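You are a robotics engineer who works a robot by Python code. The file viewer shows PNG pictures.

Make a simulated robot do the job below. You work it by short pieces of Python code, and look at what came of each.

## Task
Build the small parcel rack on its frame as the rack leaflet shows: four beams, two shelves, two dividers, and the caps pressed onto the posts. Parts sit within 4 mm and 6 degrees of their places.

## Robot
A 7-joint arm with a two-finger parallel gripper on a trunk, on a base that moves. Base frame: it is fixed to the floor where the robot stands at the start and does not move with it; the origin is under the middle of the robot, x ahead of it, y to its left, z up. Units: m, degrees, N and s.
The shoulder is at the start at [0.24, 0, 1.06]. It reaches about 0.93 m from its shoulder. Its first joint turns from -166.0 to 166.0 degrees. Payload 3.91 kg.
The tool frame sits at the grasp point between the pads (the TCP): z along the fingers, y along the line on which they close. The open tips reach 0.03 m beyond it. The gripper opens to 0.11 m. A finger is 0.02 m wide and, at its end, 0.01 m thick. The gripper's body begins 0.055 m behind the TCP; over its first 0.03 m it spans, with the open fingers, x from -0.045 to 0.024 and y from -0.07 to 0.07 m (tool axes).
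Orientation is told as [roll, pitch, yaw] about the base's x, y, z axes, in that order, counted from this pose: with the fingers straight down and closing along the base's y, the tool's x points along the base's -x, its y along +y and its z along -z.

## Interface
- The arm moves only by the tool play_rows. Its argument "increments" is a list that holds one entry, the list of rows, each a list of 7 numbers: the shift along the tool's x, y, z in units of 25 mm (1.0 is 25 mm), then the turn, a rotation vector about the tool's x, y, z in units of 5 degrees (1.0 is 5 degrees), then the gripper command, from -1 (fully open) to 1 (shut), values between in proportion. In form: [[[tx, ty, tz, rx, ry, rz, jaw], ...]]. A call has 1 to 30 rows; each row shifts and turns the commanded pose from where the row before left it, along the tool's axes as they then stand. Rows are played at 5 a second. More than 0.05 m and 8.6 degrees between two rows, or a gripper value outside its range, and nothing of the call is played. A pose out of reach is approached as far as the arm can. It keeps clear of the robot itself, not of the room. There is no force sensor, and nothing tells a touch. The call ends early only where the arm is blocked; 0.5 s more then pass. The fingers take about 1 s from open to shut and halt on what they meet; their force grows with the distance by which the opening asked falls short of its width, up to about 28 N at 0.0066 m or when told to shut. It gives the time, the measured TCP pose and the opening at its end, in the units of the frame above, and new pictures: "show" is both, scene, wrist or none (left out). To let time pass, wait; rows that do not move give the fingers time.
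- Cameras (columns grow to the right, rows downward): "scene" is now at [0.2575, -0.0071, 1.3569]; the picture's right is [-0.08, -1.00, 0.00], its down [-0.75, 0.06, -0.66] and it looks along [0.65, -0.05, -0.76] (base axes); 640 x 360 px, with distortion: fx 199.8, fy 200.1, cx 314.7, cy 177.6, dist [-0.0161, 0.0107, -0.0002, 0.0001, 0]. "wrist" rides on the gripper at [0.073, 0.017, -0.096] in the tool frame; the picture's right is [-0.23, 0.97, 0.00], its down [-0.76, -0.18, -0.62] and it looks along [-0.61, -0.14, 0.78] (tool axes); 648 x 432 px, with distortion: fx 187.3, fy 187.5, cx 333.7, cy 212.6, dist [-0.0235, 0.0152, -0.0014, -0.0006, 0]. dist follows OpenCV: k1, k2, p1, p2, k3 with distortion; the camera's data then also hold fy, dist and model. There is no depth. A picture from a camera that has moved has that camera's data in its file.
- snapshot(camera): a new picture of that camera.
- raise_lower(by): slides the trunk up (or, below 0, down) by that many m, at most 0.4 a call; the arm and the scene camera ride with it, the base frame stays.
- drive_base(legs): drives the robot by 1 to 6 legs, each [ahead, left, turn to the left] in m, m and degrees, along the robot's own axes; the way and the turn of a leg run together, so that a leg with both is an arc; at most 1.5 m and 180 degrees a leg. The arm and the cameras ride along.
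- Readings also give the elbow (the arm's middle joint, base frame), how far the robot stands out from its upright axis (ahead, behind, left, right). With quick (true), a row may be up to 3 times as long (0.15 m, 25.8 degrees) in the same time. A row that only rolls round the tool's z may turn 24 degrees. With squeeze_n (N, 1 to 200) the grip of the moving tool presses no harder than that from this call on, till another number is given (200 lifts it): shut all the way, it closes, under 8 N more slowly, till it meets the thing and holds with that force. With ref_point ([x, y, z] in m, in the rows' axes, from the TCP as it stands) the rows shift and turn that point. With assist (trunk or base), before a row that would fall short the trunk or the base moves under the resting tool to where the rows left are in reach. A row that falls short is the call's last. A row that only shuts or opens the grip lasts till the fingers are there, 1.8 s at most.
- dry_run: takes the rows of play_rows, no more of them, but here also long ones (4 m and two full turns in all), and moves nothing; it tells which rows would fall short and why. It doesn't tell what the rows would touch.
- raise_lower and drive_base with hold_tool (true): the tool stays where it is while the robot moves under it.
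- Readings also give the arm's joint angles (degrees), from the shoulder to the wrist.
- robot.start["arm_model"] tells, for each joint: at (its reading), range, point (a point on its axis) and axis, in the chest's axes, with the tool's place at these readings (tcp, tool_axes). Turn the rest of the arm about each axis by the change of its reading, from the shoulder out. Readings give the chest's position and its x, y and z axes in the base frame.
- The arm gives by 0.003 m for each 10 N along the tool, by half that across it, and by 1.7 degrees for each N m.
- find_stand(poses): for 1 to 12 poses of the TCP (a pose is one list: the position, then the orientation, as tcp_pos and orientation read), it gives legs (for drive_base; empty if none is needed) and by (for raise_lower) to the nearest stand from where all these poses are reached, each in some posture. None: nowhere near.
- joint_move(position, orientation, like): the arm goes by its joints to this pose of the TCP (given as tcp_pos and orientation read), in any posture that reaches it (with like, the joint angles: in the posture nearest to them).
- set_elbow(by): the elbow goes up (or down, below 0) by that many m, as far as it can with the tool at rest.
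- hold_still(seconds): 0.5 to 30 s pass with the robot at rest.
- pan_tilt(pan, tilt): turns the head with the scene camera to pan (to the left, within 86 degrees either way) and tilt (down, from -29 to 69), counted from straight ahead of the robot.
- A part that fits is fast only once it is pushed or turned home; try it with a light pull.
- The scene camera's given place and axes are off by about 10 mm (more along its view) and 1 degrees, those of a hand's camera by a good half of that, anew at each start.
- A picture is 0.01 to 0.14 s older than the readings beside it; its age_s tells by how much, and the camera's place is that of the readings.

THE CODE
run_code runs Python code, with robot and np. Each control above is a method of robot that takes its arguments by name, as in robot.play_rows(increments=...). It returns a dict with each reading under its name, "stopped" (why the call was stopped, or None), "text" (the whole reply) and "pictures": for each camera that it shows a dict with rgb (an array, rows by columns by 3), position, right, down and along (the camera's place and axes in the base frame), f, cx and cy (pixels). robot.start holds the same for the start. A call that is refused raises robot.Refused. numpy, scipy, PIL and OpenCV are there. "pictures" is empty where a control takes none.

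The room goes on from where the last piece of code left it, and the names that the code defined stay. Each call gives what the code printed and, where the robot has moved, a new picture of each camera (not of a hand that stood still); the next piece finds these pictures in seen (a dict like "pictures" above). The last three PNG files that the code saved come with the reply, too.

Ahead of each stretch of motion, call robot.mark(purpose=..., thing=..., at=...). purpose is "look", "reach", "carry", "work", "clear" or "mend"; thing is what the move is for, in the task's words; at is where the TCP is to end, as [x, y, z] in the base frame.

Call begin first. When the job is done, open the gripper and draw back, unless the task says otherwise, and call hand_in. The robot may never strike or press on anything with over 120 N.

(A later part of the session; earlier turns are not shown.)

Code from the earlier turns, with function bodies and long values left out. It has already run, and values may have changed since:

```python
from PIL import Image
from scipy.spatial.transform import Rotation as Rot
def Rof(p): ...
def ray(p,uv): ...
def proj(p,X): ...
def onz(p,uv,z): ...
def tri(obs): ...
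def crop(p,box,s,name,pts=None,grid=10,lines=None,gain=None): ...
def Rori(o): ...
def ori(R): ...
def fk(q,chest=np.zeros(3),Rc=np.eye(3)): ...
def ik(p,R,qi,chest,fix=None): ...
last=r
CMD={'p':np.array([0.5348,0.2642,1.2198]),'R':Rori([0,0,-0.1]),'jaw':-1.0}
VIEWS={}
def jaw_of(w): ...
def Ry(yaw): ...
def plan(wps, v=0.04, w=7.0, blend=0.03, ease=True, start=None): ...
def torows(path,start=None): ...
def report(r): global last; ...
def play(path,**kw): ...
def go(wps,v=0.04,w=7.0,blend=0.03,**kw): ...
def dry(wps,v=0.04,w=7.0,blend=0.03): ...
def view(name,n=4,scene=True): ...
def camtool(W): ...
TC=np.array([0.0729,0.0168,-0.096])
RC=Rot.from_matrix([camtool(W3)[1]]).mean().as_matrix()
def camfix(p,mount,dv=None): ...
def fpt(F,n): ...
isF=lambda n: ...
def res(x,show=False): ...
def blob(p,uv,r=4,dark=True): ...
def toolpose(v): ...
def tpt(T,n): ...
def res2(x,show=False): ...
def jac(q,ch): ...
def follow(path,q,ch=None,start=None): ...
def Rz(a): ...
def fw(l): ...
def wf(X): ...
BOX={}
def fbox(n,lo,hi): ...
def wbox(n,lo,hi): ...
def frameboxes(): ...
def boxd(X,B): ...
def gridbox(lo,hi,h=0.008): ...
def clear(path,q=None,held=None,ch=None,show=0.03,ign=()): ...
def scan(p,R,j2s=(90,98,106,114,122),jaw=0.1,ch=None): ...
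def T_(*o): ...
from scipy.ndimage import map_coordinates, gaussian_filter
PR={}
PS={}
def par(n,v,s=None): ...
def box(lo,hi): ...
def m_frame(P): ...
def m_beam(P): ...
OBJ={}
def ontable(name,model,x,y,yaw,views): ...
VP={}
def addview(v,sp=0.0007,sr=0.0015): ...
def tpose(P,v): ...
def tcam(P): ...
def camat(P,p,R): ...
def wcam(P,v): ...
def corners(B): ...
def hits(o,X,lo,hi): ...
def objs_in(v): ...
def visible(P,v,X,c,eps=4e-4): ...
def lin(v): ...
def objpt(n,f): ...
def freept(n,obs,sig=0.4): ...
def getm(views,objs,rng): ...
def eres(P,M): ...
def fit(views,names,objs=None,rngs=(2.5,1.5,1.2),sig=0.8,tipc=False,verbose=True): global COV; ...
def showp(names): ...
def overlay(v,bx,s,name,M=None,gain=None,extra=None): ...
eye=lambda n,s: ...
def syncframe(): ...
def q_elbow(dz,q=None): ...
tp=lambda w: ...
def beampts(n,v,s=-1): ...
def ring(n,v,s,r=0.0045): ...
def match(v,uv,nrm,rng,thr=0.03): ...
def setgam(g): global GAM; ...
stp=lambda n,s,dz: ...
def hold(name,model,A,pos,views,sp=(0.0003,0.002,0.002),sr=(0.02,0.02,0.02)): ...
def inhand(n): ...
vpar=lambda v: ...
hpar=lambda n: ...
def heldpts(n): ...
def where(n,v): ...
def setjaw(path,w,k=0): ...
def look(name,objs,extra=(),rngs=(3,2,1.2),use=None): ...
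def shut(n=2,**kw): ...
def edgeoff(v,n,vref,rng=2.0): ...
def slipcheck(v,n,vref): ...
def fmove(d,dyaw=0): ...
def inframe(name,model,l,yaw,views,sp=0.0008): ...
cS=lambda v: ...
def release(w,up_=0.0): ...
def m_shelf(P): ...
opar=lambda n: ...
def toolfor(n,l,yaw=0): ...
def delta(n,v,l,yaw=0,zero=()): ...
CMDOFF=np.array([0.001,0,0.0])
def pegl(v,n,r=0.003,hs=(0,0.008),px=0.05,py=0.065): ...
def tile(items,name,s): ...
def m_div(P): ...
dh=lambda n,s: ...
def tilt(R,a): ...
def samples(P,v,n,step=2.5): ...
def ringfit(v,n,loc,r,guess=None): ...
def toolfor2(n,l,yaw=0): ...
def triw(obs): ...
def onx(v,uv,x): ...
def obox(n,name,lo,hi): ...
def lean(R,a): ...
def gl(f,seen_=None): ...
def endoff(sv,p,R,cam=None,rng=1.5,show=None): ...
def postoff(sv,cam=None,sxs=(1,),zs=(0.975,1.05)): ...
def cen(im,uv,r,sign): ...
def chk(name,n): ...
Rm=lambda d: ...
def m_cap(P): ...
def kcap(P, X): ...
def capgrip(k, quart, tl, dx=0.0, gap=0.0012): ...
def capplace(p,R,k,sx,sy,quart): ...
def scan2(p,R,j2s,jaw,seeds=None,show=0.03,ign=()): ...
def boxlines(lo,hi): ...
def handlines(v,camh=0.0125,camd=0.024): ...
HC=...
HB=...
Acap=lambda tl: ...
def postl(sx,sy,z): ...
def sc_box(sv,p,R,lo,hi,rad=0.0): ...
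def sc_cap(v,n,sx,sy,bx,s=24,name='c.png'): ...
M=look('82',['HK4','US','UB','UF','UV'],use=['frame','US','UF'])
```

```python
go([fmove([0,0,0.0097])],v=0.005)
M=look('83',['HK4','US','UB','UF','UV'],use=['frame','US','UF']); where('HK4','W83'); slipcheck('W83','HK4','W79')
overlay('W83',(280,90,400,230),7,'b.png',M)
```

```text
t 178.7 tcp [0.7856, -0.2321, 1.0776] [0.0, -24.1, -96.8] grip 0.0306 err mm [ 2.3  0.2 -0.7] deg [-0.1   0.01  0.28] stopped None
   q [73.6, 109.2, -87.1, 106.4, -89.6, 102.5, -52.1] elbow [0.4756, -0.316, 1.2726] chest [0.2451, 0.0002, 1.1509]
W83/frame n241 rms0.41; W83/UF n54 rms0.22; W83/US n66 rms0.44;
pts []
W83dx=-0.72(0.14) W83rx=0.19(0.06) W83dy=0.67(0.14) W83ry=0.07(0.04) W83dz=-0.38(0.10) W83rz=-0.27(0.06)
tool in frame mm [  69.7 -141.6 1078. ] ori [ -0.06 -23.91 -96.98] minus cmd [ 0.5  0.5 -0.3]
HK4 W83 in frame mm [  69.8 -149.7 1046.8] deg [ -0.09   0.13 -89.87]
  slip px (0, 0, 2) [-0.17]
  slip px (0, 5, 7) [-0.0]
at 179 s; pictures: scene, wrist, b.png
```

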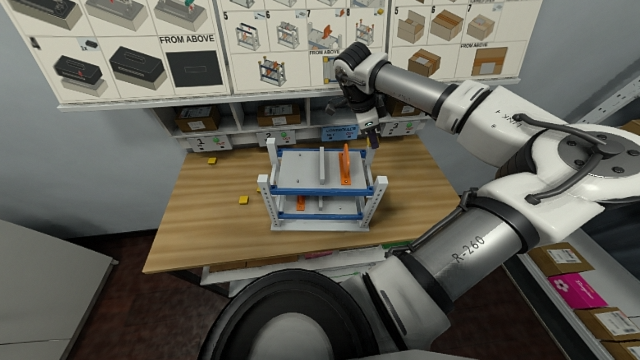

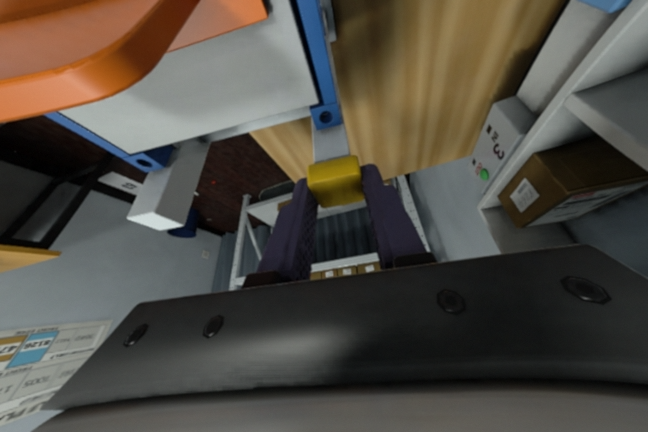

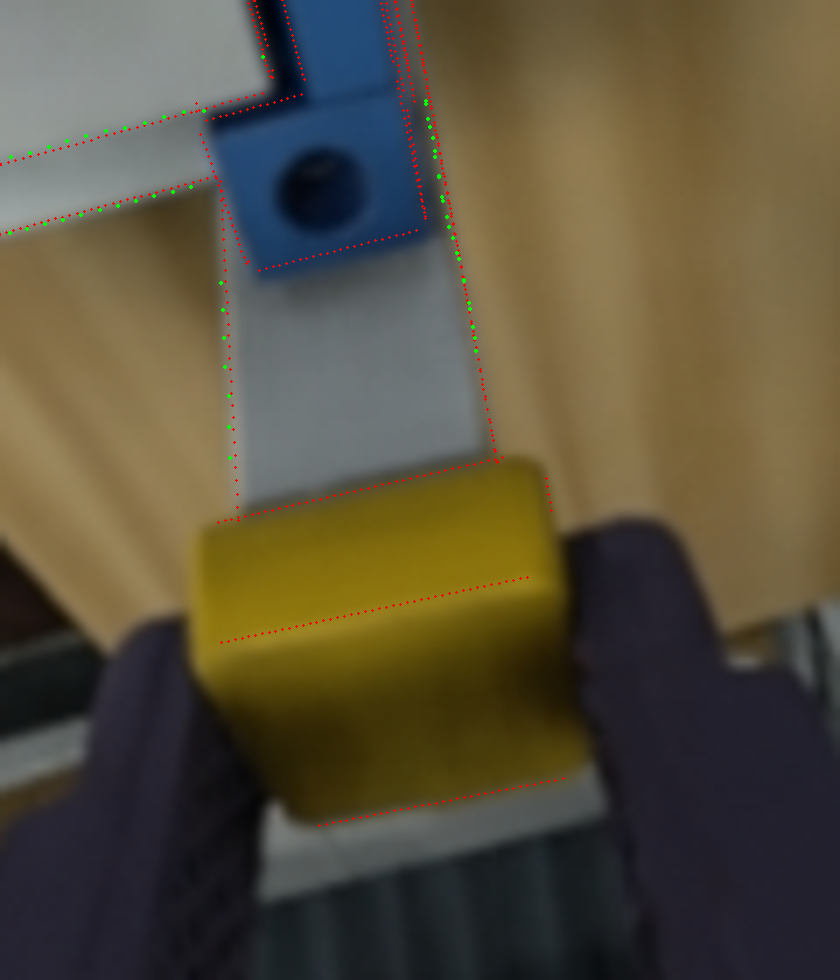

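```python
def meas(name,n,use=('frame','US','UF')):
    import io,contextlib
    with contextlib.redirect_stdout(io.StringIO()): M=look(name,[n,'US','UB','UF','UV'],use=list(use))
    p,R=tpose(PR,'W'+name); pk_,Rk_=OBJ[n]['pose'](PR,'W'+name)
    print('>>',name,'cap in frame',np.round(wf(pk_)*1000,2),'true-cmd',np.round((p-CMD['p'])*1000,2),'ori',np.round(ori(R),2)); return M
go([fmove([0,0,-0.0122])],v=0.004); meas('84','HK4'); slipcheck('W84','HK4','W79')
go([fmove([0,0,-0.003])],v=0.003); M=meas('85','HK4'); slipcheck('W85','HK4','W79')
overlay('W85',(280,90,400,230),7,'b.png',M)
```

```text
t 179.8 tcp [0.7852, -0.2326, 1.0763] [0.4, -24.6, -97.1] grip 0.0306 err mm [ 1.9 -0.3 10.2] deg [-0.64 -0.29  0.15] stopped None
   q [73.3, 109.1, -87.6, 106.6, -90.3, 102.3, -51.6] elbow [0.4726, -0.317, 1.2718] chest [0.2423, 0.0004, 1.1514]
>> 84 cap in frame [  70.17 -149.49 1044.92] true-cmd [0.76 1.02 9.85] ori [  0.2  -24.48 -97.07]
  slip px (0, 0, 2) [-0.23]
  slip px (0, 5, 7) [-0.04]
t 180.2 tcp [0.7851, -0.2323, 1.0763] [0.3, -24.8, -97.0] grip 0.0306 err mm [ 1.8  0.  13.2] deg [-0.83 -0.17  0.21] stopped None
   q [73.2, 109.1, -87.7, 106.6, -90.4, 102.3, -51.5] elbow [0.4744, -0.3152, 1.2695] chest [0.2418, 0.0005, 1.1514]
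>> 85 cap in frame [  70.14 -150.67 1042.53] true-cmd [ 0.55 -0.03 10.43] ori [  0.28 -24.67 -97.02]
  slip px (0, 0, 2) [-0.26]
  slip px (0, 5, 7) [-0.03]
at 180 s; pictures: scene, wrist, b.png
```

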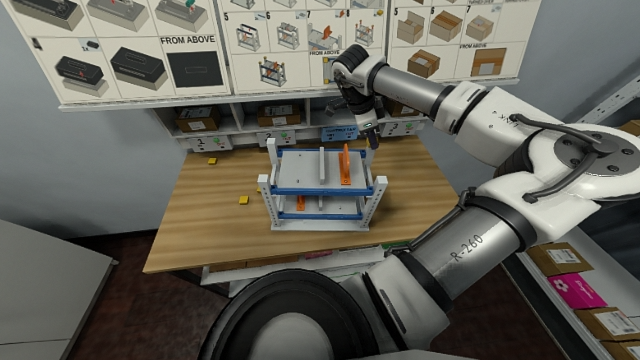

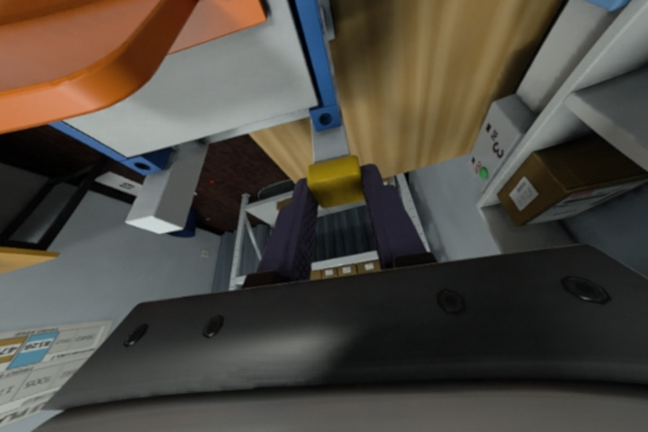

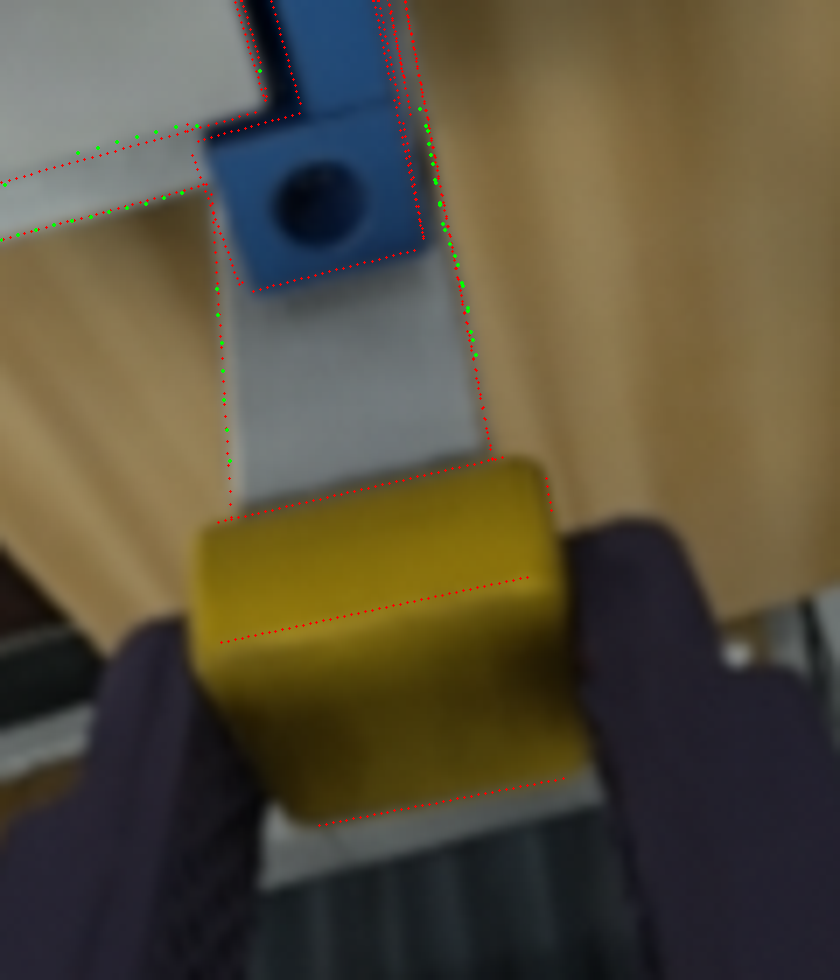

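```python
def addview(v,sp=0.0007,sr=0.0015):
    W=VIEWS[v]; Rc=Rof(W)@RC.T; ps=[W['position']-Rc@TC]; Rs=[Rc]
    if 'read' in W:
        rd=W['read']; pt_=np.array(rd['tcp_pos'])
        if np.linalg.norm(pt_-ps[0])>4e-4: ps.append(pt_); Rs.append(Rori(rd['orientation']))
        if abs(pt_[2]-W['cmd'][0][2])<0.0025: ps.append(W['cmd'][0]+CMDOFF)
    VP[v]=(np.mean(ps,0),Rot.from_matrix(Rs).mean().as_matrix())
    for k in 'xyz': par(v+'d'+k,0,sp); par(v+'r'+k,0,sr)
def eyegap(v):
    im=VIEWS[v]['rgb'].astype(float)[...,2:3]; a=im[105:132,315:336,0]; a=gaussian_filter(a,1.5); j,i=np.unravel_index(a.argmin(),a.shape); return cen(im,(315+i,105+j),8,-1)
for v in ('W81','W82','W83','W84','W85'):
    addview(v); fit([v],vpar(v),objs=['frame','US','UF'],rngs=(3,2,1.2),verbose=False); print(v,np.round(wf(OBJ['HK4']['pose'](PR,v)[0])*1000,2),np.round(eyegap(v),2))
go([fmove([0,0,0.0125])],v=0.005); meas('86','HK4'); print(eyegap('W86'))
go([fmove([0,0,0.0012])],v=0.003); meas('87','HK4'); print(eyegap('W87'))
```

```text
W81 [  70.22 -149.36 1045.35] [322.99 118.94]
W82 [  70.   -149.61 1045.46] [323.33 118.3 ]
W83 [  69.82 -149.71 1046.84] [323.83 116.68]
W84 [  70.14 -149.49 1045.07] [323.39 118.57]
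W85 [  70.09 -149.34 1044.99] [323.4  118.78]
t 181.5 tcp [0.7858, -0.231, 1.0767] [0.1, -24.2, -96.8] grip 0.0306 err mm [2.5 1.3 1.1] deg [-0.21 -0.07  0.33] stopped None
   q [73.5, 109.2, -87.4, 106.4, -89.7, 102.3, -52.0] elbow [0.4736, -0.3173, 1.2736] chest [0.2445, -0.0007, 1.1509]
>> 86 cap in frame [  70.21 -149.85 1045.54] true-cmd [0.85 0.4  1.03] ori [ -0.07 -24.04 -96.97]
[323.1348 117.7539]
t 181.8 tcp [0.7858, -0.231, 1.0768] [0.1, -24.1, -96.8] grip 0.0306 err mm [ 2.5  1.3 -0. ] deg [-0.11 -0.08  0.33] stopped None
   q [73.5, 109.2, -87.4, 106.4, -89.6, 102.3, -52.0] elbow [0.4736, -0.3173, 1.2736] chest [0.2445, -0.0007, 1.151]
>> 87 cap in frame [  70.2  -149.88 1045.57] true-cmd [ 0.85  0.35 -0.13] ori [ -0.09 -23.99 -96.95]
[323.2468 117.7224]
at 182 s; pictures: scene, wrist
```

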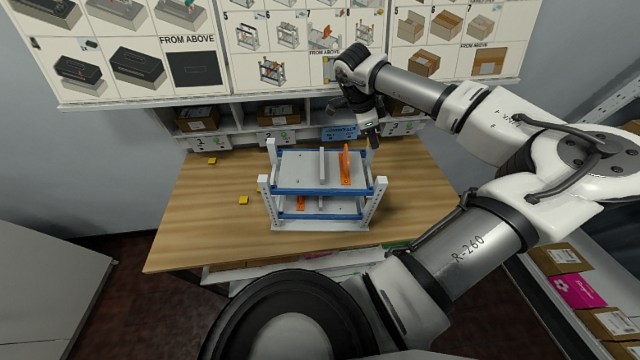

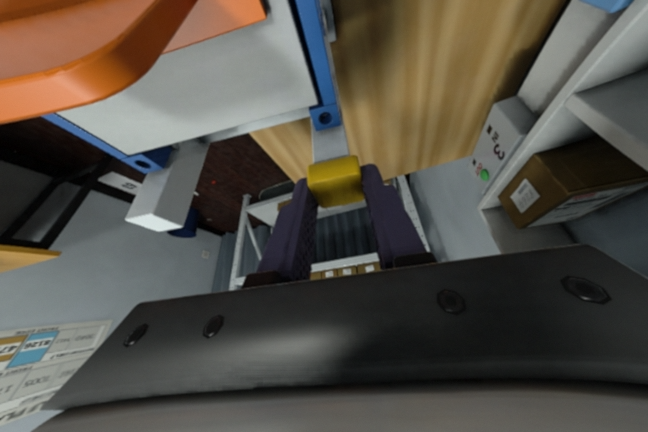

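```python
pz=fmove([0,0,0.0016]); play([(pz[0],pz[1],1.0)]*2); meas('88','HK4'); print(eyegap('W88')); slipcheck('W88','HK4','W79')
```

```text
t 182.3 tcp [0.7838, -0.2328, 1.0788] [0.1, -24.1, -96.8] grip 0.0306 err mm [ 0.5 -0.5  0.4] deg [-0.11 -0.08  0.33] stopped None
   q [73.5, 109.4, -87.1, 106.3, -89.4, 102.4, -52.2] elbow [0.4768, -0.3155, 1.2723] chest [0.2446, -0.0007, 1.151]
>> 88 cap in frame [  70.15 -149.9  1047.93] true-cmd [0.79 0.29 0.64] ori [ -0.07 -23.92 -97.01]
[323.2732 115.688 ]
  slip px (0, 0, 2) [-0.08]
  slip px (0, 5, 7) [-0.0]
at 182 s; pictures: scene, wrist
```

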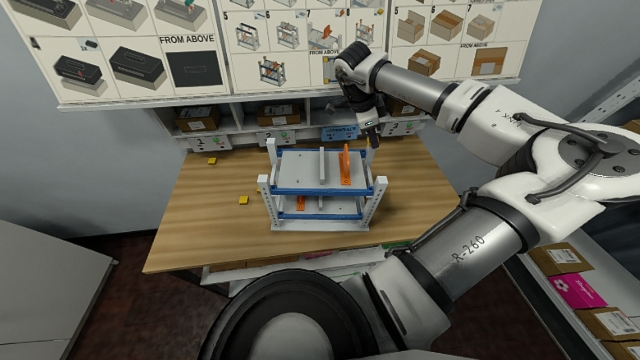

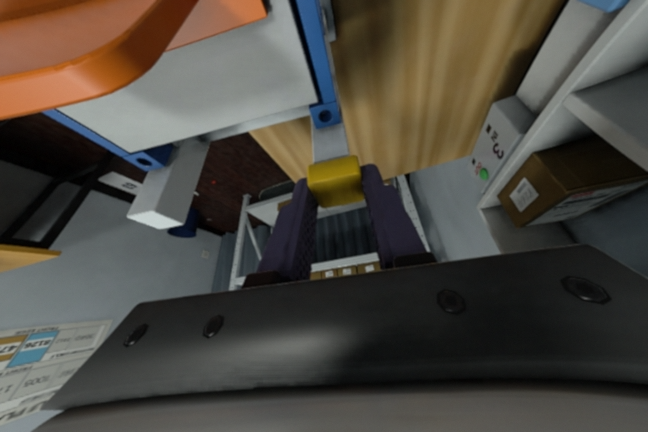

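```python
robot.mark(purpose='work',thing='cap',at=fw([0.07,-0.146,1.0895]).round(4).tolist())
release(0.044)
pk_,Rk_=OBJ['HK4']['pose'](PR,'W88'); inframe('CBR',m_cap,wf(pk_),-90,[],sp=0.0005); PS['CBRz']=0.003; PS['CBRyaw']=0.02
M=look('89',['CBR','US','UB','UF','UV'],use=['frame','US','UF'])
M=fit(['W89'],['CBRx','CBRy','CBRz','CBRyaw'],objs=['CBR'],rngs=(5,3,2,1.2)); showp(['CBRx','CBRy','CBRz','CBRyaw'])
ims=[]
for v in ('W88','W89'): crop(VIEWS[v],(280,90,400,230),5,'t.png',grid=0); ims.append(np.array(Image.open('t.png')))
Image.fromarray(np.hstack(ims)).save('t.png')
```

```text
t 183.1 tcp [0.7839, -0.2329, 1.079] [0.1, -24.1, -96.8] grip 0.0438 err mm [ 0.6 -0.6  0.6] deg [-0.11 -0.08  0.33] stopped None
   q [73.5, 109.4, -87.1, 106.3, -89.4, 102.4, -52.2] elbow [0.4768, -0.3155, 1.2723] chest [0.2446, -0.0007, 1.151]
W89/frame n245 rms0.41; W89/UF n57 rms0.21; W89/US n61 rms0.39;
pts []
W89dx=-0.09(0.14) W89rx=0.20(0.06) W89dy=0.94(0.14) W89ry=0.09(0.04) W89dz=-0.25(0.10) W89rz=-0.21(0.06)
tool in frame mm [  70.  -141.8 1079.2] ori [ -0.06 -23.94 -96.99] minus cmd [0.8 0.3 0.8]
W89/CBR n61 rms0.39;
pts []
CBRx=70.13(0.12) CBRy=-149.74(0.36) CBRz=1045.51(0.30) CBRyaw=-89.87(0.59)
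at 183 s; pictures: scene, wrist, t.png
```

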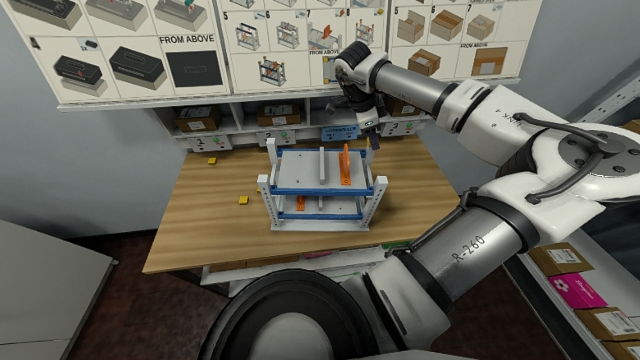

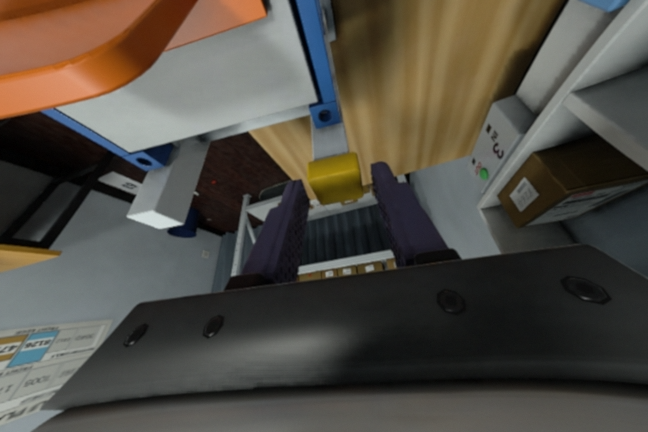

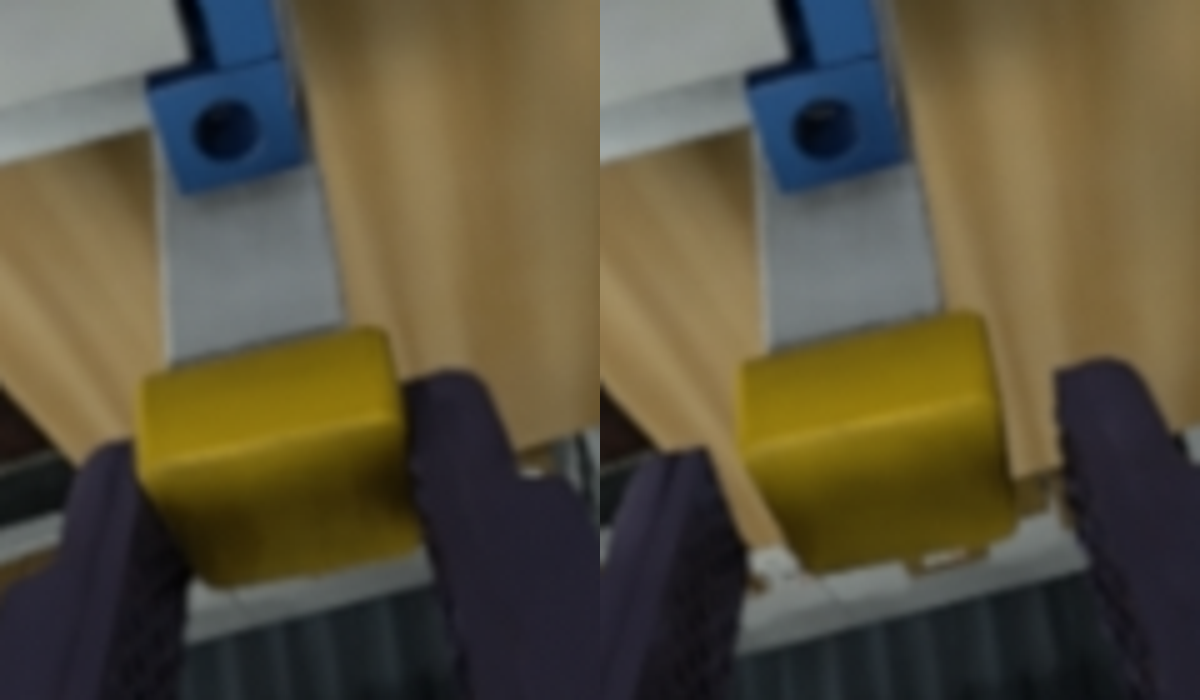

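```python
def toppress(sx,sy,ztop=1.0584,over=0.010,err=(0.0008,0.0003,0.0006)):
    R=CMD['R'].copy(); T=np.array([[.01,0,.03],[-.01,0,.03]])@R.T
    tip=T[T[:,2].argmin()] if abs(T[0,2]-T[1,2])>0.001 else T.mean(0)
    pc=fw(postl(sx,sy,ztop))-tip-np.array(err); j0=CMD['jaw']
    up=np.array([CMD['p'][0],CMD['p'][1],pc[2]+0.005])
    play([((CMD['p']+up)/2,R,j0),(up,R,j0),(pc+[0,0,0.005],R,j0),(pc+[0,0,0.005],R,1.0)])
    go([(pc-[0,0,over],R)],v=0.004); return pc
pc=toppress(1,-1)
M=look('90',['CBR','US','UB','UF','UV'],use=['frame','US','UF'])
M=fit(['W90'],['CBRx','CBRy','CBRz','CBRyaw'],objs=['CBR'],rngs=(3,2,1.2)); showp(['CBRx','CBRy','CBRz','CBRyaw'])
overlay('W90',(280,80,400,220),7,'b.png',M)
```

```text
t 185.1 tcp [0.784, -0.2365, 1.0947] [0.0, -24.1, -96.8] grip 0.0001 err mm [1.5 0.6 0.4] deg [-0.1   0.01  0.28] stopped None
   q [74.1, 110.5, -85.9, 105.3, -88.4, 103.3, -53.5] elbow [0.4697, -0.3165, 1.2774] chest [0.2447, -0.0007, 1.151]
t 186.3 tcp [0.7851, -0.2363, 1.0912] [0.5, -24.5, -97.1] grip 0.0001 err mm [ 2.6  0.8 11.9] deg [-0.55 -0.39  0.19] stopped None
   q [73.9, 110.1, -86.4, 105.7, -89.3, 102.8, -53.0] elbow [0.4751, -0.3147, 1.2783] chest [0.243, 0.0004, 1.1517]
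W90/frame n225 rms0.38; W90/UF n63 rms0.24; W90/US n30 rms0.25;
pts []
W90dx=-1.30(0.16) W90rx=0.11(0.06) W90dy=0.97(0.19) W90ry=0.11(0.05) W90dz=-0.07(0.11) W90rz=-0.05(0.06)
tool in frame mm [  69.9 -145.3 1090.6] ori [  0.4  -24.4  -97.09] minus cmd [ 0.9  1.5 11.4]
W90/CBR n50 rms0.19;
pts []
CBRx=70.18(0.13) CBRy=-149.99(0.38) CBRz=1044.69(0.42) CBRyaw=-89.85(0.61)
at 186 s; pictures: scene, wrist, b.png
```

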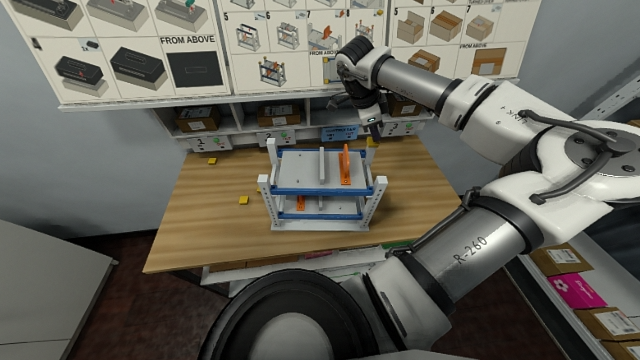

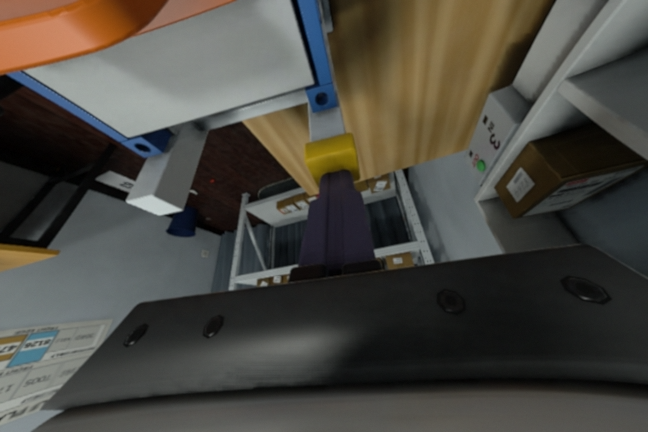

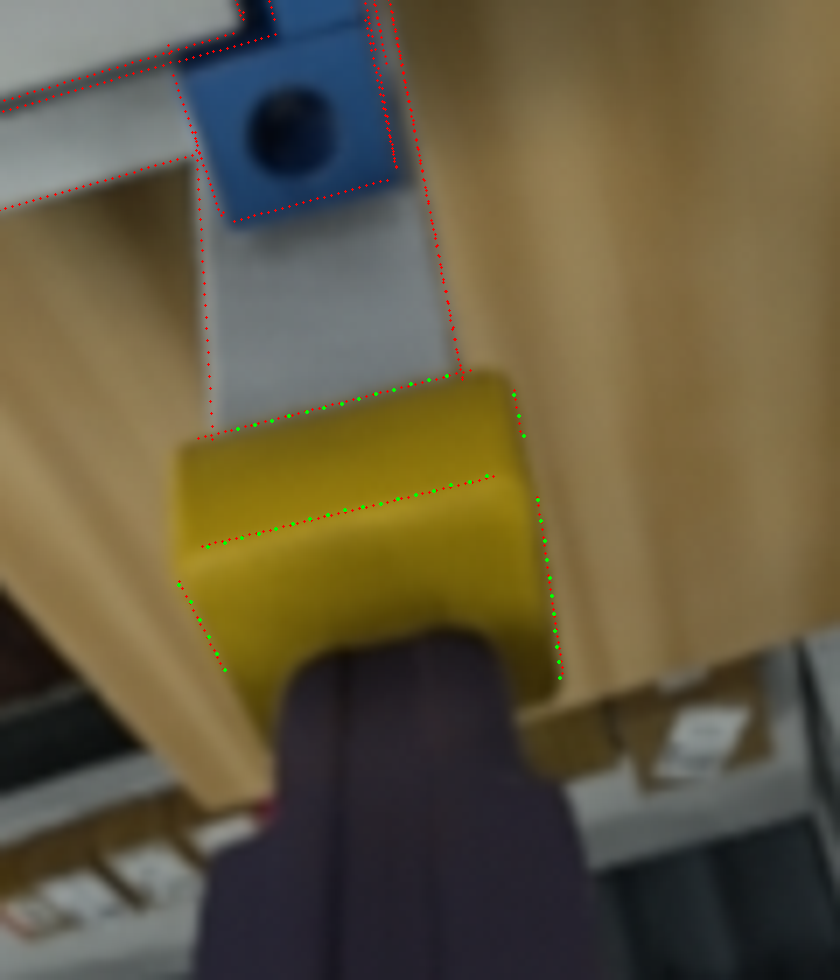

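```python
R=CMD['R'].copy(); pu=pc+[0,0,0.006]
pg=fw([0.07,-0.1417,1.0768])-np.array([0.0008,0.0003,0.0006])
play([(pc-[0,0,0.002],R,1.0),(pu,R,1.0),(pu,R,jaw_of(0.044))])
go([(np.array([pg[0],pg[1],pu[2]-0.002]),R),(pg,R)],v=0.008,blend=0.002)
M=look('91',['CBR','US','UB','UF','UV'],use=['frame','US','UF'])
M=fit(['W91'],['CBRx','CBRy','CBRz','CBRyaw'],objs=['CBR'],rngs=(3,2,1.2)); showp(['CBRx','CBRy','CBRz','CBRyaw'])
shut(2); meas('92','HK4'); print(eyegap('W92'))
pz=fmove([0,0,0.0025]); play([(pz[0],pz[1],1.0)]*2); meas('93','HK4'); print(eyegap('W93')); slipcheck('W93','HK4','W92')
```

```text
t 187.6 tcp [0.7833, -0.2356, 1.0973] [0.0, -24.0, -96.9] grip 0.0436 err mm [0.8 1.5 2. ] deg [-0.    0.    0.18] stopped None
   q [74.1, 110.6, -85.7, 105.2, -88.1, 103.2, -53.7] elbow [0.4707, -0.3128, 1.279] chest [0.2445, 0.0009, 1.1507]
t 188.7 tcp [0.785, -0.2328, 1.0778] [-0.1, -24.0, -96.9] grip 0.0436 err mm [ 1.8 -0.5  1.6] deg [0.01 0.09 0.14] stopped None
   q [73.5, 109.5, -87.4, 106.3, -89.3, 102.1, -52.0] elbow [0.4751, -0.3154, 1.2715] chest [0.2446, 0.0009, 1.1507]
W91/frame n249 rms0.41; W91/UF n53 rms0.22; W91/US n67 rms0.49;
pts []
W91dx=-0.32(0.14) W91rx=0.19(0.06) W91dy=0.83(0.14) W91ry=0.05(0.04) W91dz=0.25(0.10) W91rz=-0.25(0.06)
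tool in frame mm [  70.3 -141.4 1077.8] ori [ -0.08 -23.8  -97.08] minus cmd [1.1 0.6 1.6]
W91/CBR n58 rms0.50;
pts []
CBRx=69.80(0.14) CBRy=-149.56(0.38) CBRz=1045.90(0.32) CBRyaw=-89.48(0.67)
t 189.7 tcp [0.7859, -0.2325, 1.0774] [0.0, -24.0, -96.9] grip 0.0307 err mm [ 2.7 -0.2  1.2] deg [-0.    0.    0.18] stopped None
   q [73.7, 109.5, -87.4, 106.3, -89.3, 102.1, -52.2] elbow [0.471, -0.3143, 1.2724] chest [0.2445, 0.0009, 1.1507]
>> 92 cap in frame [  70.45 -150.47 1046.83] true-cmd [ 1.07 -0.43  1.79] ori [ -0.1  -23.81 -97.06]
[322.8187 115.8956]
t 190.3 tcp [0.7848, -0.2329, 1.0809] [0.1, -24.0, -97.0] grip 0.0307 err mm [ 1.6 -0.6  2.2] deg [-0.01 -0.09  0.13] stopped None
   q [73.7, 109.6, -87.2, 106.2, -89.1, 102.2, -52.3] elbow [0.4737, -0.3169, 1.2707] chest [0.2445, 0.0009, 1.1507]
>> 93 cap in frame [  70.26 -150.32 1049.02] true-cmd [ 0.87 -0.25  1.48] ori [ -0.05 -23.81 -97.03]
[323.0476 113.9933]
  slip px (0, 4, 6) [-0.03]
  slip px (0, 5, 7) [-0.01]
at 190 s; pictures: scene, wrist
```

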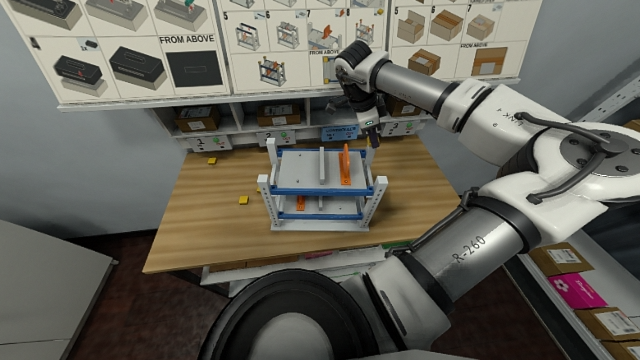

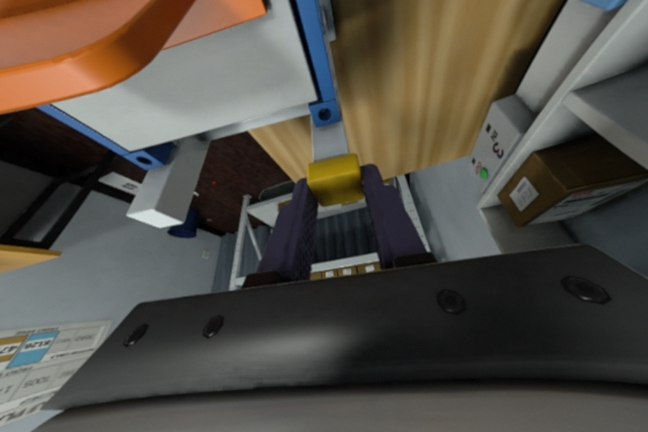

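```python
go([fmove([-0.0002,0.0002,-0.004])],v=0.003)
release(0.044)
pc=toppress(1,-1,ztop=1.0592,over=0.0105,err=(0.0008,0.0005,0.001))
M=look('94',['CBR','US','UB','UF','UV'],use=['frame','US','UF'])
M=fit(['W94'],['CBRx','CBRy','CBRz','CBRyaw'],objs=['CBR'],rngs=(3,2,1.2)); showp(['CBRx','CBRy','CBRz','CBRyaw'])
fbox('capBR',[0.054,-0.1655,1.045],[0.086,-0.1335,1.06])
CH=np.array(last['chest position'])
# cap 3: candidate grasps with the present stand
for tl in (-34,-38):
    p,R=capgrip('K3',-1,tl); print('K3',tl,p,ori(R)); scan2(p,R,(94,97,100),jaw_of(0.05),seeds=[[15,105,-120,108,-85,75,-5]],ign=('table',),show=0.04)
    for sx,qd in ((1,0),(1,-1),(-1,-1),(-1,0)):
        pp,RR=capplace(p,R,'K3',sx,1,qd); print('  place',sx,qd,ori(RR)); scan2(pp,RR,(104,),jaw_of(0.031),seeds=[[55,105,-90,120,-90,90,-40 if qd else -120]],ign=('postBL' if sx>0 else 'postFL',))
```

```text
t 191.2 tcp [0.7836, -0.2325, 1.0778] [0.1, -24.1, -96.9] grip 0.0307 err mm [ 0.6 -0.5  3.1] deg [-0.11 -0.08  0.23] stopped None
   q [73.7, 109.5, -87.4, 106.5, -89.4, 102.0, -51.9] elbow [0.4742, -0.3149, 1.2694] chest [0.2443, 0.0009, 1.1508]
t 192.2 tcp [0.7849, -0.2318, 1.0751] [0.1, -24.1, -96.9] grip 0.0439 err mm [1.9 0.2 0.4] deg [-0.11 -0.08  0.23] stopped None
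   q [73.7, 109.4, -87.6, 106.7, -89.6, 101.9, -51.8] elbow [0.4742, -0.3149, 1.2694] chest [0.2445, 0.0009, 1.1507]
t 194.3 tcp [0.7836, -0.2368, 1.0951] [0.1, -24.1, -97.0] grip 0.0 err mm [1.1 0.5 0.4] deg [-0.11 -0.08  0.13] stopped None
   q [74.3, 110.8, -85.9, 105.4, -88.2, 102.9, -53.5] elbow [0.4666, -0.3129, 1.2806] chest [0.2445, 0.0009, 1.1507]
t 195.5 tcp [0.7834, -0.2372, 1.0909] [0.8, -24.5, -97.2] grip 0.0 err mm [ 0.9  0.1 11.7] deg [-0.59 -0.66  0.21] stopped None
   q [74.1, 110.4, -86.6, 105.9, -89.1, 102.4, -52.9] elbow [0.4703, -0.3128, 1.2782] chest [0.2433, 0.0009, 1.1511]
W94/frame n210 rms0.39; W94/UF n64 rms0.22; W94/US n31 rms0.26;
pts []
W94dx=-0.76(0.19) W94rx=0.11(0.06) W94dy=1.03(0.20) W94ry=0.10(0.05) W94dz=-0.55(0.11) W94rz=-0.05(0.06)
tool in frame mm [  69.2 -145.9 1090.9] ori [  0.62 -24.45 -97.18] minus cmd [ 0.2  1.2 11.7]
W94/CBR n51 rms0.18;
pts []
CBRx=69.63(0.13) CBRy=-149.84(0.38) CBRz=1044.62(0.43) CBRyaw=-89.79(0.59)
K3 -34 [0.8446 0.1484 0.8127] [   0.      -34.     -107.2518]
1 rows; q end [   6.   94. -123.   74.  -81.   93.   -8.] elbow [ 0.7048 -0.0073  1.157 ] limit margins [158.  30.  24.  72.  83.  22. 164.]
    [('fore', 'postBL', 4, 0), ('fore', 'postFL', 30, 0)]
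1 rows; q end [   4.   97. -128.   74.  -76.   90.   -9.] elbow [0.7043 0.0046 1.1733] limit margins [160.  27.  19.  72.  88.  25. 163.]
    [('fore', 'postBL', 13, 0), ('fore', 'postFL', 37, 0)]
1 rows; q end [   1.  100. -134.   74.  -71.   86.  -10.] elbow [0.7025 0.019  1.1895] limit margins [163.  24.  13.  72.  93.  29. 162.]
    [('fore', 'postBL', 25, 0)]
  place 1 0 [  0.     -34.      -7.0845]
1 rows; q end [  56.  104.  -80.  130. -107.   84.  -96.] elbow [ 0.5686 -0.2663  1.2441] limit margins [108.  20.  67.  17.  57.  31.  76.]
    []
  place 1 -1 [  0.     -34.     -97.0845]
   j2 104 none
  place -1 -1 [  0.     -34.     -97.0845]
   j2 104 none
  place -1 0 [  0.     -34.      -7.0845]
   j2 104 none
K3 -38 [0.8448 0.1493 0.812 ] [   0.      -38.     -107.2518]
1 rows; q end [   3.   94. -126.   71.  -79.   95.   -9.] elbow [0.7048 0.0125 1.1555] limit margins [161.  30.  21.  69.  85.  20. 163.]
    [('fore', 'postBL', 13, 0), ('fore', 'postFL', 27, 0)]
1 rows; q end [   0.   97. -132.   71.  -74.   92.  -10.] elbow [0.7035 0.0256 1.1717] limit margins [164.  27.  15.  69.  90.  23. 162.]
    [('fore', 'postBL', 23, 0), ('fore', 'postFL', 35, 0)]
1 rows; q end [  -3.  100. -138.   71.  -68.   88.  -12.] elbow [0.7008 0.0417 1.1878] limit margins [161.  24.   9.  69.  96.  27. 160.]
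    [('fore', 'postBL', 35, 0)]
  place 1 0 [  0.     -38.      -7.0845]
1 rows; q end [  56.  104.  -81.  132. -112.   84.  -93.] elbow [ 0.5664 -0.2683  1.2436] limit margins [108.  20.  66.  15.  52.  31.  79.]
    []
  place 1 -1 [  0.     -38.     -97.0845]
   j2 104 none
  place -1 -1 [  0.     -38.     -97.0845]
   j2 104 none
  place -1 0 [  0.     -38.      -7.0845]
   j2 104 none
at 196 s; pictures: scene, wrist
```

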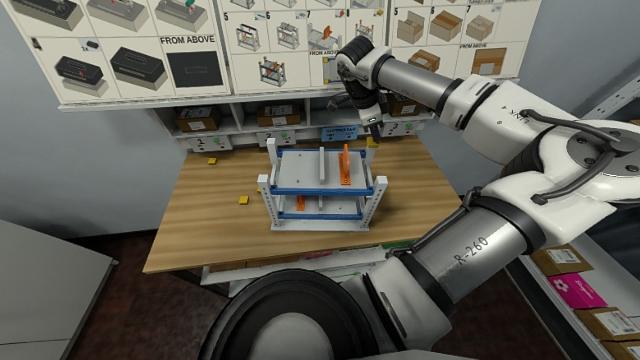

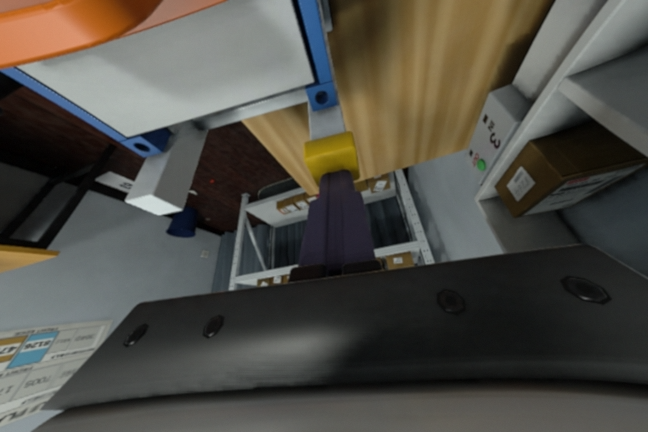

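```python
import io,contextlib
def minclear(p,R,q,jaw,ign=(),ch=None):
    ch=CH if ch is None else ch
    pts=fk(q,ch)[2]; w=0.11*(1-jaw)/2; t=np.linspace(0,1,15)[:,None]; best={}
    parts={'upper':(pts[1]+t*(pts[3]-pts[1]),.055),'elbow':(pts[3:4],.07),'fore':(pts[3]+t*(pts[5]-pts[3]),.05),'wrist':(pts[5]+t*R[:,2]*.09,.045),'body':(p+HB@R.T,0),'cam':(p+HC@R.T,0)}
    for a,(X,rad) in parts.items():
        for b,B in BOX.items():
            if b not in ign: best[(a,b)]=boxd(X,B).min()-rad
    return [(a,b,round(d*1000)) for (a,b),d in sorted(best.items(),key=lambda t:t[1])[:3]]
def trypose(tag,p,R,ch,fix,seeds,jaw=0.1,ign=()):
    for sd in seeds:
        q,e=ik(np.array(p),R,np.array(sd,float),ch,fix)
        if e<1 and abs(q[fix[0]]-fix[1])<1.5: print(tag,np.round(q).astype(int).tolist(),minclear(p,R,q,jaw,ign,ch)); return q
    print(tag,'none')
def capgrip2(k,quart,tl,daz=0,dx=0.0,gap=0.0012):
    y0=PR[k+'yaw']; PR[k+'yaw']=y0+np.radians(daz); out=capgrip(k,quart,tl,dx,gap); PR[k+'yaw']=y0; return out
def placepose(tl,sx,sy,quart,z=1.045):
    p,R=capgrip('K2',0,tl); h=R.T@(np.array([PR['K2x'],PR['K2y'],PR['ztab']])-p); R=tilt(Ry(np.degrees(PR['fyaw'])+90*quart),tl); return fw(postl(sx,sy,z))-R@h,R
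for dy in (0.0,0.12,0.2):
    ch=np.array([0.2446,dy,1.149]); print('======',dy)
    for tl in (-26,-34): trypose('K3 %d'%tl,*capgrip('K3',-1,tl),ch,(2,-124),[[25,100,-124,90,-85,75,-15]],ign=('table',))
    for tl in (-14,-24): trypose('K2 %d'%tl,*capgrip('K2',-1,tl),ch,(2,-122),[[25,100,-122,90,-85,75,-15]],ign=('table',))
    for daz in (0,-12,-24): trypose('K1 az%d'%daz,*capgrip2('K1',0,-53,daz,dx=0.002),ch,(2,-128),[[5,92,-128,70,-130,55,-70]])
    for tl,sx,sy,qd in ((-30,1,1,0),(-20,-1,1,0),(-20,-1,1,-1),(-20,-1,-1,-1),(-20,-1,-1,0),(-53,-1,-1,0),(-53,-1,-1,-1),(-53,-1,1,0),(-53,-1,1,-1)):
        trypose('place tl%d post%s q%d'%(tl,(sx,sy),qd),*placepose(tl,sx,sy,qd),ch,(1,104),[[70,104,-90,125,-90,90,-40 if qd else -120],[100,104,-90,135,-130,60,-90]])
```

```text
====== 0.0
K3 -26 [10, 98, -124, 81, -79, 84, -7] [('fore', 'postBL', -1), ('fore', 'postFL', 42), ('fore', 'beamUB', 44)]
K3 -34 [6, 95, -124, 74, -80, 93, -8] [('fore', 'postBL', 4), ('fore', 'postFL', 32), ('fore', 'beamUB', 47)]
K2 -14 [10, 101, -122, 94, -82, 72, -7] [('fore', 'postFL', 30), ('fore', 'postBL', 37), ('fore', 'shelfU', 67)]
K2 -24 [5, 98, -122, 89, -83, 82, -7] [('fore', 'postFL', 29), ('fore', 'postBL', 47), ('elbow', 'postFL', 72)]
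K1 az0 [-13, 89, -128, 61, -135, 57, -71] [('elbow', 'postFL', -4), ('body', 'box1', 10), ('upper', 'postFL', 11)]
K1 az-12 [-19, 86, -128, 49, -127, 64, -70] [('body', 'box1', 4), ('elbow', 'postFL', 4), ('cam', 'table', 11)]
K1 az-24 [-30, 81, -128, 28, -117, 68, -74] [('body', 'box1', 0), ('cam', 'table', 11), ('body', 'rail', 12)]
place tl-30 post(1, 1) q0 [55, 104, -79, 127, -102, 85, -98] [('cam', 'postFL', 54), ('body', 'ledge', 72), ('body', 'postBL', 73)]
place tl-20 post(-1, 1) q0 [57, 104, -69, 142, -85, 93, -86] [('body', 'postFL', 74), ('wrist', 'postFL', 89), ('body', 'beamUF', 113)]
place tl-20 post(-1, 1) q-1 [41, 104, -77, 125, -70, 112, 3] [('body', 'postFL', 74), ('wrist', 'postFL', 89), ('body', 'postBL', 103)]
place tl-20 post(-1, -1) q-1 [94, 104, -75, 131, -84, 106, -46] [('body', 'divU', 53), ('cam', 'divU', 59), ('wrist', 'divU', 71)]
place tl-20 post(-1, -1) q0 [116, 104, -72, 137, -78, 75, -148] [('body', 'divU', 72), ('body', 'postFR', 74), ('wrist', 'postFR', 89)]
place tl-53 post(-1, -1) q0 none
place tl-53 post(-1, -1) q-1 none
place tl-53 post(-1, 1) q0 none
place tl-53 post(-1, 1) q-1 none
====== 0.12
K3 -26 [26, 100, -124, 90, -85, 82, -12] [('fore', 'postBL', 16), ('fore', 'postFL', 35), ('fore', 'beamUB', 59)]
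K3 -34 [22, 97, -124, 86, -87, 90, -12] [('fore', 'postBL', 21), ('fore', 'postFL', 30), ('elbow', 'postFL', 56)]
K2 -14 [27, 103, -122, 105, -88, 70, -12] [('fore', 'postFL', 28), ('fore', 'postBL', 53), ('fore', 'beamUF', 74)]
K2 -24 [22, 100, -122, 101, -90, 81, -10] [('fore', 'postFL', 32), ('fore', 'postBL', 61), ('elbow', 'postFL', 77)]
K1 az0 [5, 92, -128, 80, -145, 57, -66] [('body', 'box1', 10), ('cam', 'table', 11), ('elbow', 'postFL', 21)]
K1 az-12 [0, 91, -128, 74, -137, 65, -63] [('body', 'box1', 4), ('cam', 'table', 11), ('body', 'rail', 25)]
K1 az-24 [-6, 89, -128, 64, -129, 72, -61] [('body', 'box1', 0), ('cam', 'table', 11), ('body', 'rail', 12)]
place tl-30 post(1, 1) q0 [74, 104, -79, 128, -99, 77, -115] [('cam', 'postFL', 54), ('body', 'ledge', 72), ('body', 'postBL', 73)]
place tl-20 post(-1, 1) q0 [84, 104, -68, 144, -83, 84, -109] [('body', 'postFL', 74), ('wrist', 'postFL', 89), ('body', 'beamUF', 113)]
place tl-20 post(-1, 1) q-1 [63, 104, -75, 130, -75, 112, -15] [('body', 'postFL', 74), ('wrist', 'postFL', 89), ('body', 'postBL', 103)]
place tl-20 post(-1, -1) q-1 [103, 104, -79, 119, -91, 101, -67] [('body', 'divU', 53), ('cam', 'divU', 59), ('wrist', 'divU', 71)]
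place tl-20 post(-1, -1) q0 [119, 104, -78, 120, -76, 73, -169] [('body', 'divU', 72), ('body', 'postFR', 74), ('wrist', 'postFR', 89)]
place tl-53 post(-1, -1) q0 none
place tl-53 post(-1, -1) q-1 none
place tl-53 post(-1, 1) q0 none
place tl-53 post(-1, 1) q-1 none
====== 0.2
K3 -26 [35, 100, -124, 93, -89, 81, -18] [('fore', 'postFL', 28), ('fore', 'postBL', 31), ('body', 'postBL', 63)]
K3 -34 [31, 98, -124, 89, -92, 89, -17] [('fore', 'postFL', 25), ('fore', 'postBL', 39), ('elbow', 'postFL', 53)]
K2 -14 [39, 103, -122, 108, -92, 69, -19] [('fore', 'postFL', 27), ('fore', 'postBL', 68), ('fore', 'beamUF', 75)]
K2 -24 [33, 101, -122, 106, -94, 80, -15] [('fore', 'postFL', 33), ('elbow', 'postFL', 77), ('fore', 'postBL', 78)]
K1 az0 [17, 93, -128, 88, -151, 55, -66] [('body', 'box1', 10), ('cam', 'table', 11), ('body', 'rail', 31)]
K1 az-12 [11, 93, -128, 83, -143, 64, -61] [('body', 'box1', 4), ('cam', 'table', 11), ('body', 'rail', 25)]
K1 az-24 [5, 92, -128, 76, -135, 72, -58] [('body', 'box1', 0), ('cam', 'table', 11), ('body', 'rail', 12)]
place tl-30 post(1, 1) q0 [84, 104, -80, 124, -96, 71, -128] [('cam', 'postFL', 54), ('body', 'ledge', 72), ('body', 'postBL', 73)]
place tl-20 post(-1, 1) q0 [98, 104, -70, 141, -82, 79, -127] [('body', 'postFL', 74), ('wrist', 'postFL', 89), ('body', 'beamUF', 113)]
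place tl-20 post(-1, 1) q-1 [76, 104, -75, 130, -79, 110, -29] [('body', 'postFL', 74), ('wrist', 'postFL', 89), ('body', 'postBL', 103)]
place tl-20 post(-1, -1) q-1 [104, 104, -82, 108, -94, 97, -79] [('body', 'divU', 53), ('cam', 'divU', 59), ('wrist', 'divU', 71)]
place tl-20 post(-1, -1) q0 none
place tl-53 post(-1, -1) q0 none
place tl-53 post(-1, -1) q-1 [99, 104, -90, 123, -125, 108, -65] [('body', 'divU', 9), ('cam', 'ribU', 14), ('wrist', 'divU', 27)]
place tl-53 post(-1, 1) q0 none
place tl-53 post(-1, 1) q-1 none
at 196 s; pictures: none, as the robot has not moved
```

```python
ch=np.array([0.2446,0.2,1.149])
rs=np.random.RandomState(0)
for sx,sy in ((-1,-1),(-1,1),(1,1)):
    for qd in (0,-1,1):
        p,R=placepose(-53,sx,sy,qd); sols=[]
        for j2 in (80,92,104,114):
            for sd in ([100,j2,-90,130,-130,60,-90],[100,j2,-90,130,-60,60,-160],[100,j2,-90,120,-120,100,-40],[90,j2,-80,130,-30,60,-170],[90,j2,-80,130,-150,30,-60]):
                q,e=ik(p,R,np.array(sd,float),ch,(1,j2))
                if e<1 and abs(q[1]-j2)<1.5 and q[2]<0 and q[5]>0: sols.append(q); break
        print((sx,sy),qd,'wrist dist',round(np.linalg.norm(p-R[:,2]*0.205-ch-[0.1,0,0]),3),[(np.round(q).astype(int).tolist()) for q in sols],minclear(p,R,sols[0],0.4,ch=ch) if sols else '')
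crop(VIEWS['S94'],(0,120,320,360),4,'a.png',grid=0,gain=(0,160))
for uv in [(113,259),(0,222),(68,358)]: print(onz(cS('S94'),uv,0.0),onz(cS('S94'),uv,0.75))
```

```text
(-1, -1) 0 wrist dist 0.421 [] 
(-1, -1) -1 wrist dist 0.407 [[99, 104, -90, 123, -125, 108, -65], [99, 114, -96, 123, -118, 100, -60]] [('body', 'divU', 9), ('cam', 'ribU', 14), ('wrist', 'divU', 27)]
(-1, -1) 1 wrist dist 0.663 [[94, 93, -88, 58, -38, 115, 75], [93, 104, -107, 58, -22, 110, 65], [87, 114, -130, 58, -5, 107, 53]] [('body', 'postFR', 67), ('wrist', 'postFR', 82), ('body', 'capBR', 92)]
(-1, 1) 0 wrist dist 0.195 [] 
(-1, 1) -1 wrist dist 0.365 [] 
(-1, 1) 1 wrist dist 0.44 [[100, 80, -76, 116, -45, 84, 116], [102, 92, -84, 116, -36, 76, 107], [103, 104, -92, 116, -25, 70, 96], [102, 114, -98, 116, -15, 66, 86]] [('cam', 'ribU', 22), ('cam', 'beamUF', 41), ('cam', 'shelfU', 41)]
(1, 1) 0 wrist dist 0.324 [[89, 80, -77, 138, -130, 74, -125], [91, 92, -82, 138, -128, 65, -117], [92, 104, -86, 138, -128, 55, -108], [93, 114, -90, 138, -129, 48, -100]] [('cam', 'postFL', 0), ('wrist', 'postFL', 43), ('cam', 'beamUF', 46)]
(1, 1) -1 wrist dist 0.501 [] 
(1, 1) 1 wrist dist 0.557 [[78, 80, -73, 90, -50, 88, 113], [81, 92, -85, 90, -37, 79, 104], [80, 104, -97, 90, -22, 73, 94], [78, 114, -108, 90, -9, 71, 83]] [('cam', 'ribU', 14), ('body', 'ledge', 25), ('fore', 'divU', 33)]
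[[0.9233 1.3222 0.    ]] [[0.6319 0.6289 0.75  ]]
[[1.3183 2.2742 0.    ]] [[0.8226 1.0887 0.75  ]]
[[0.4194 1.2849 0.    ]] [[0.3886 0.6109 0.75  ]]
at 196 s; pictures: a.png
```

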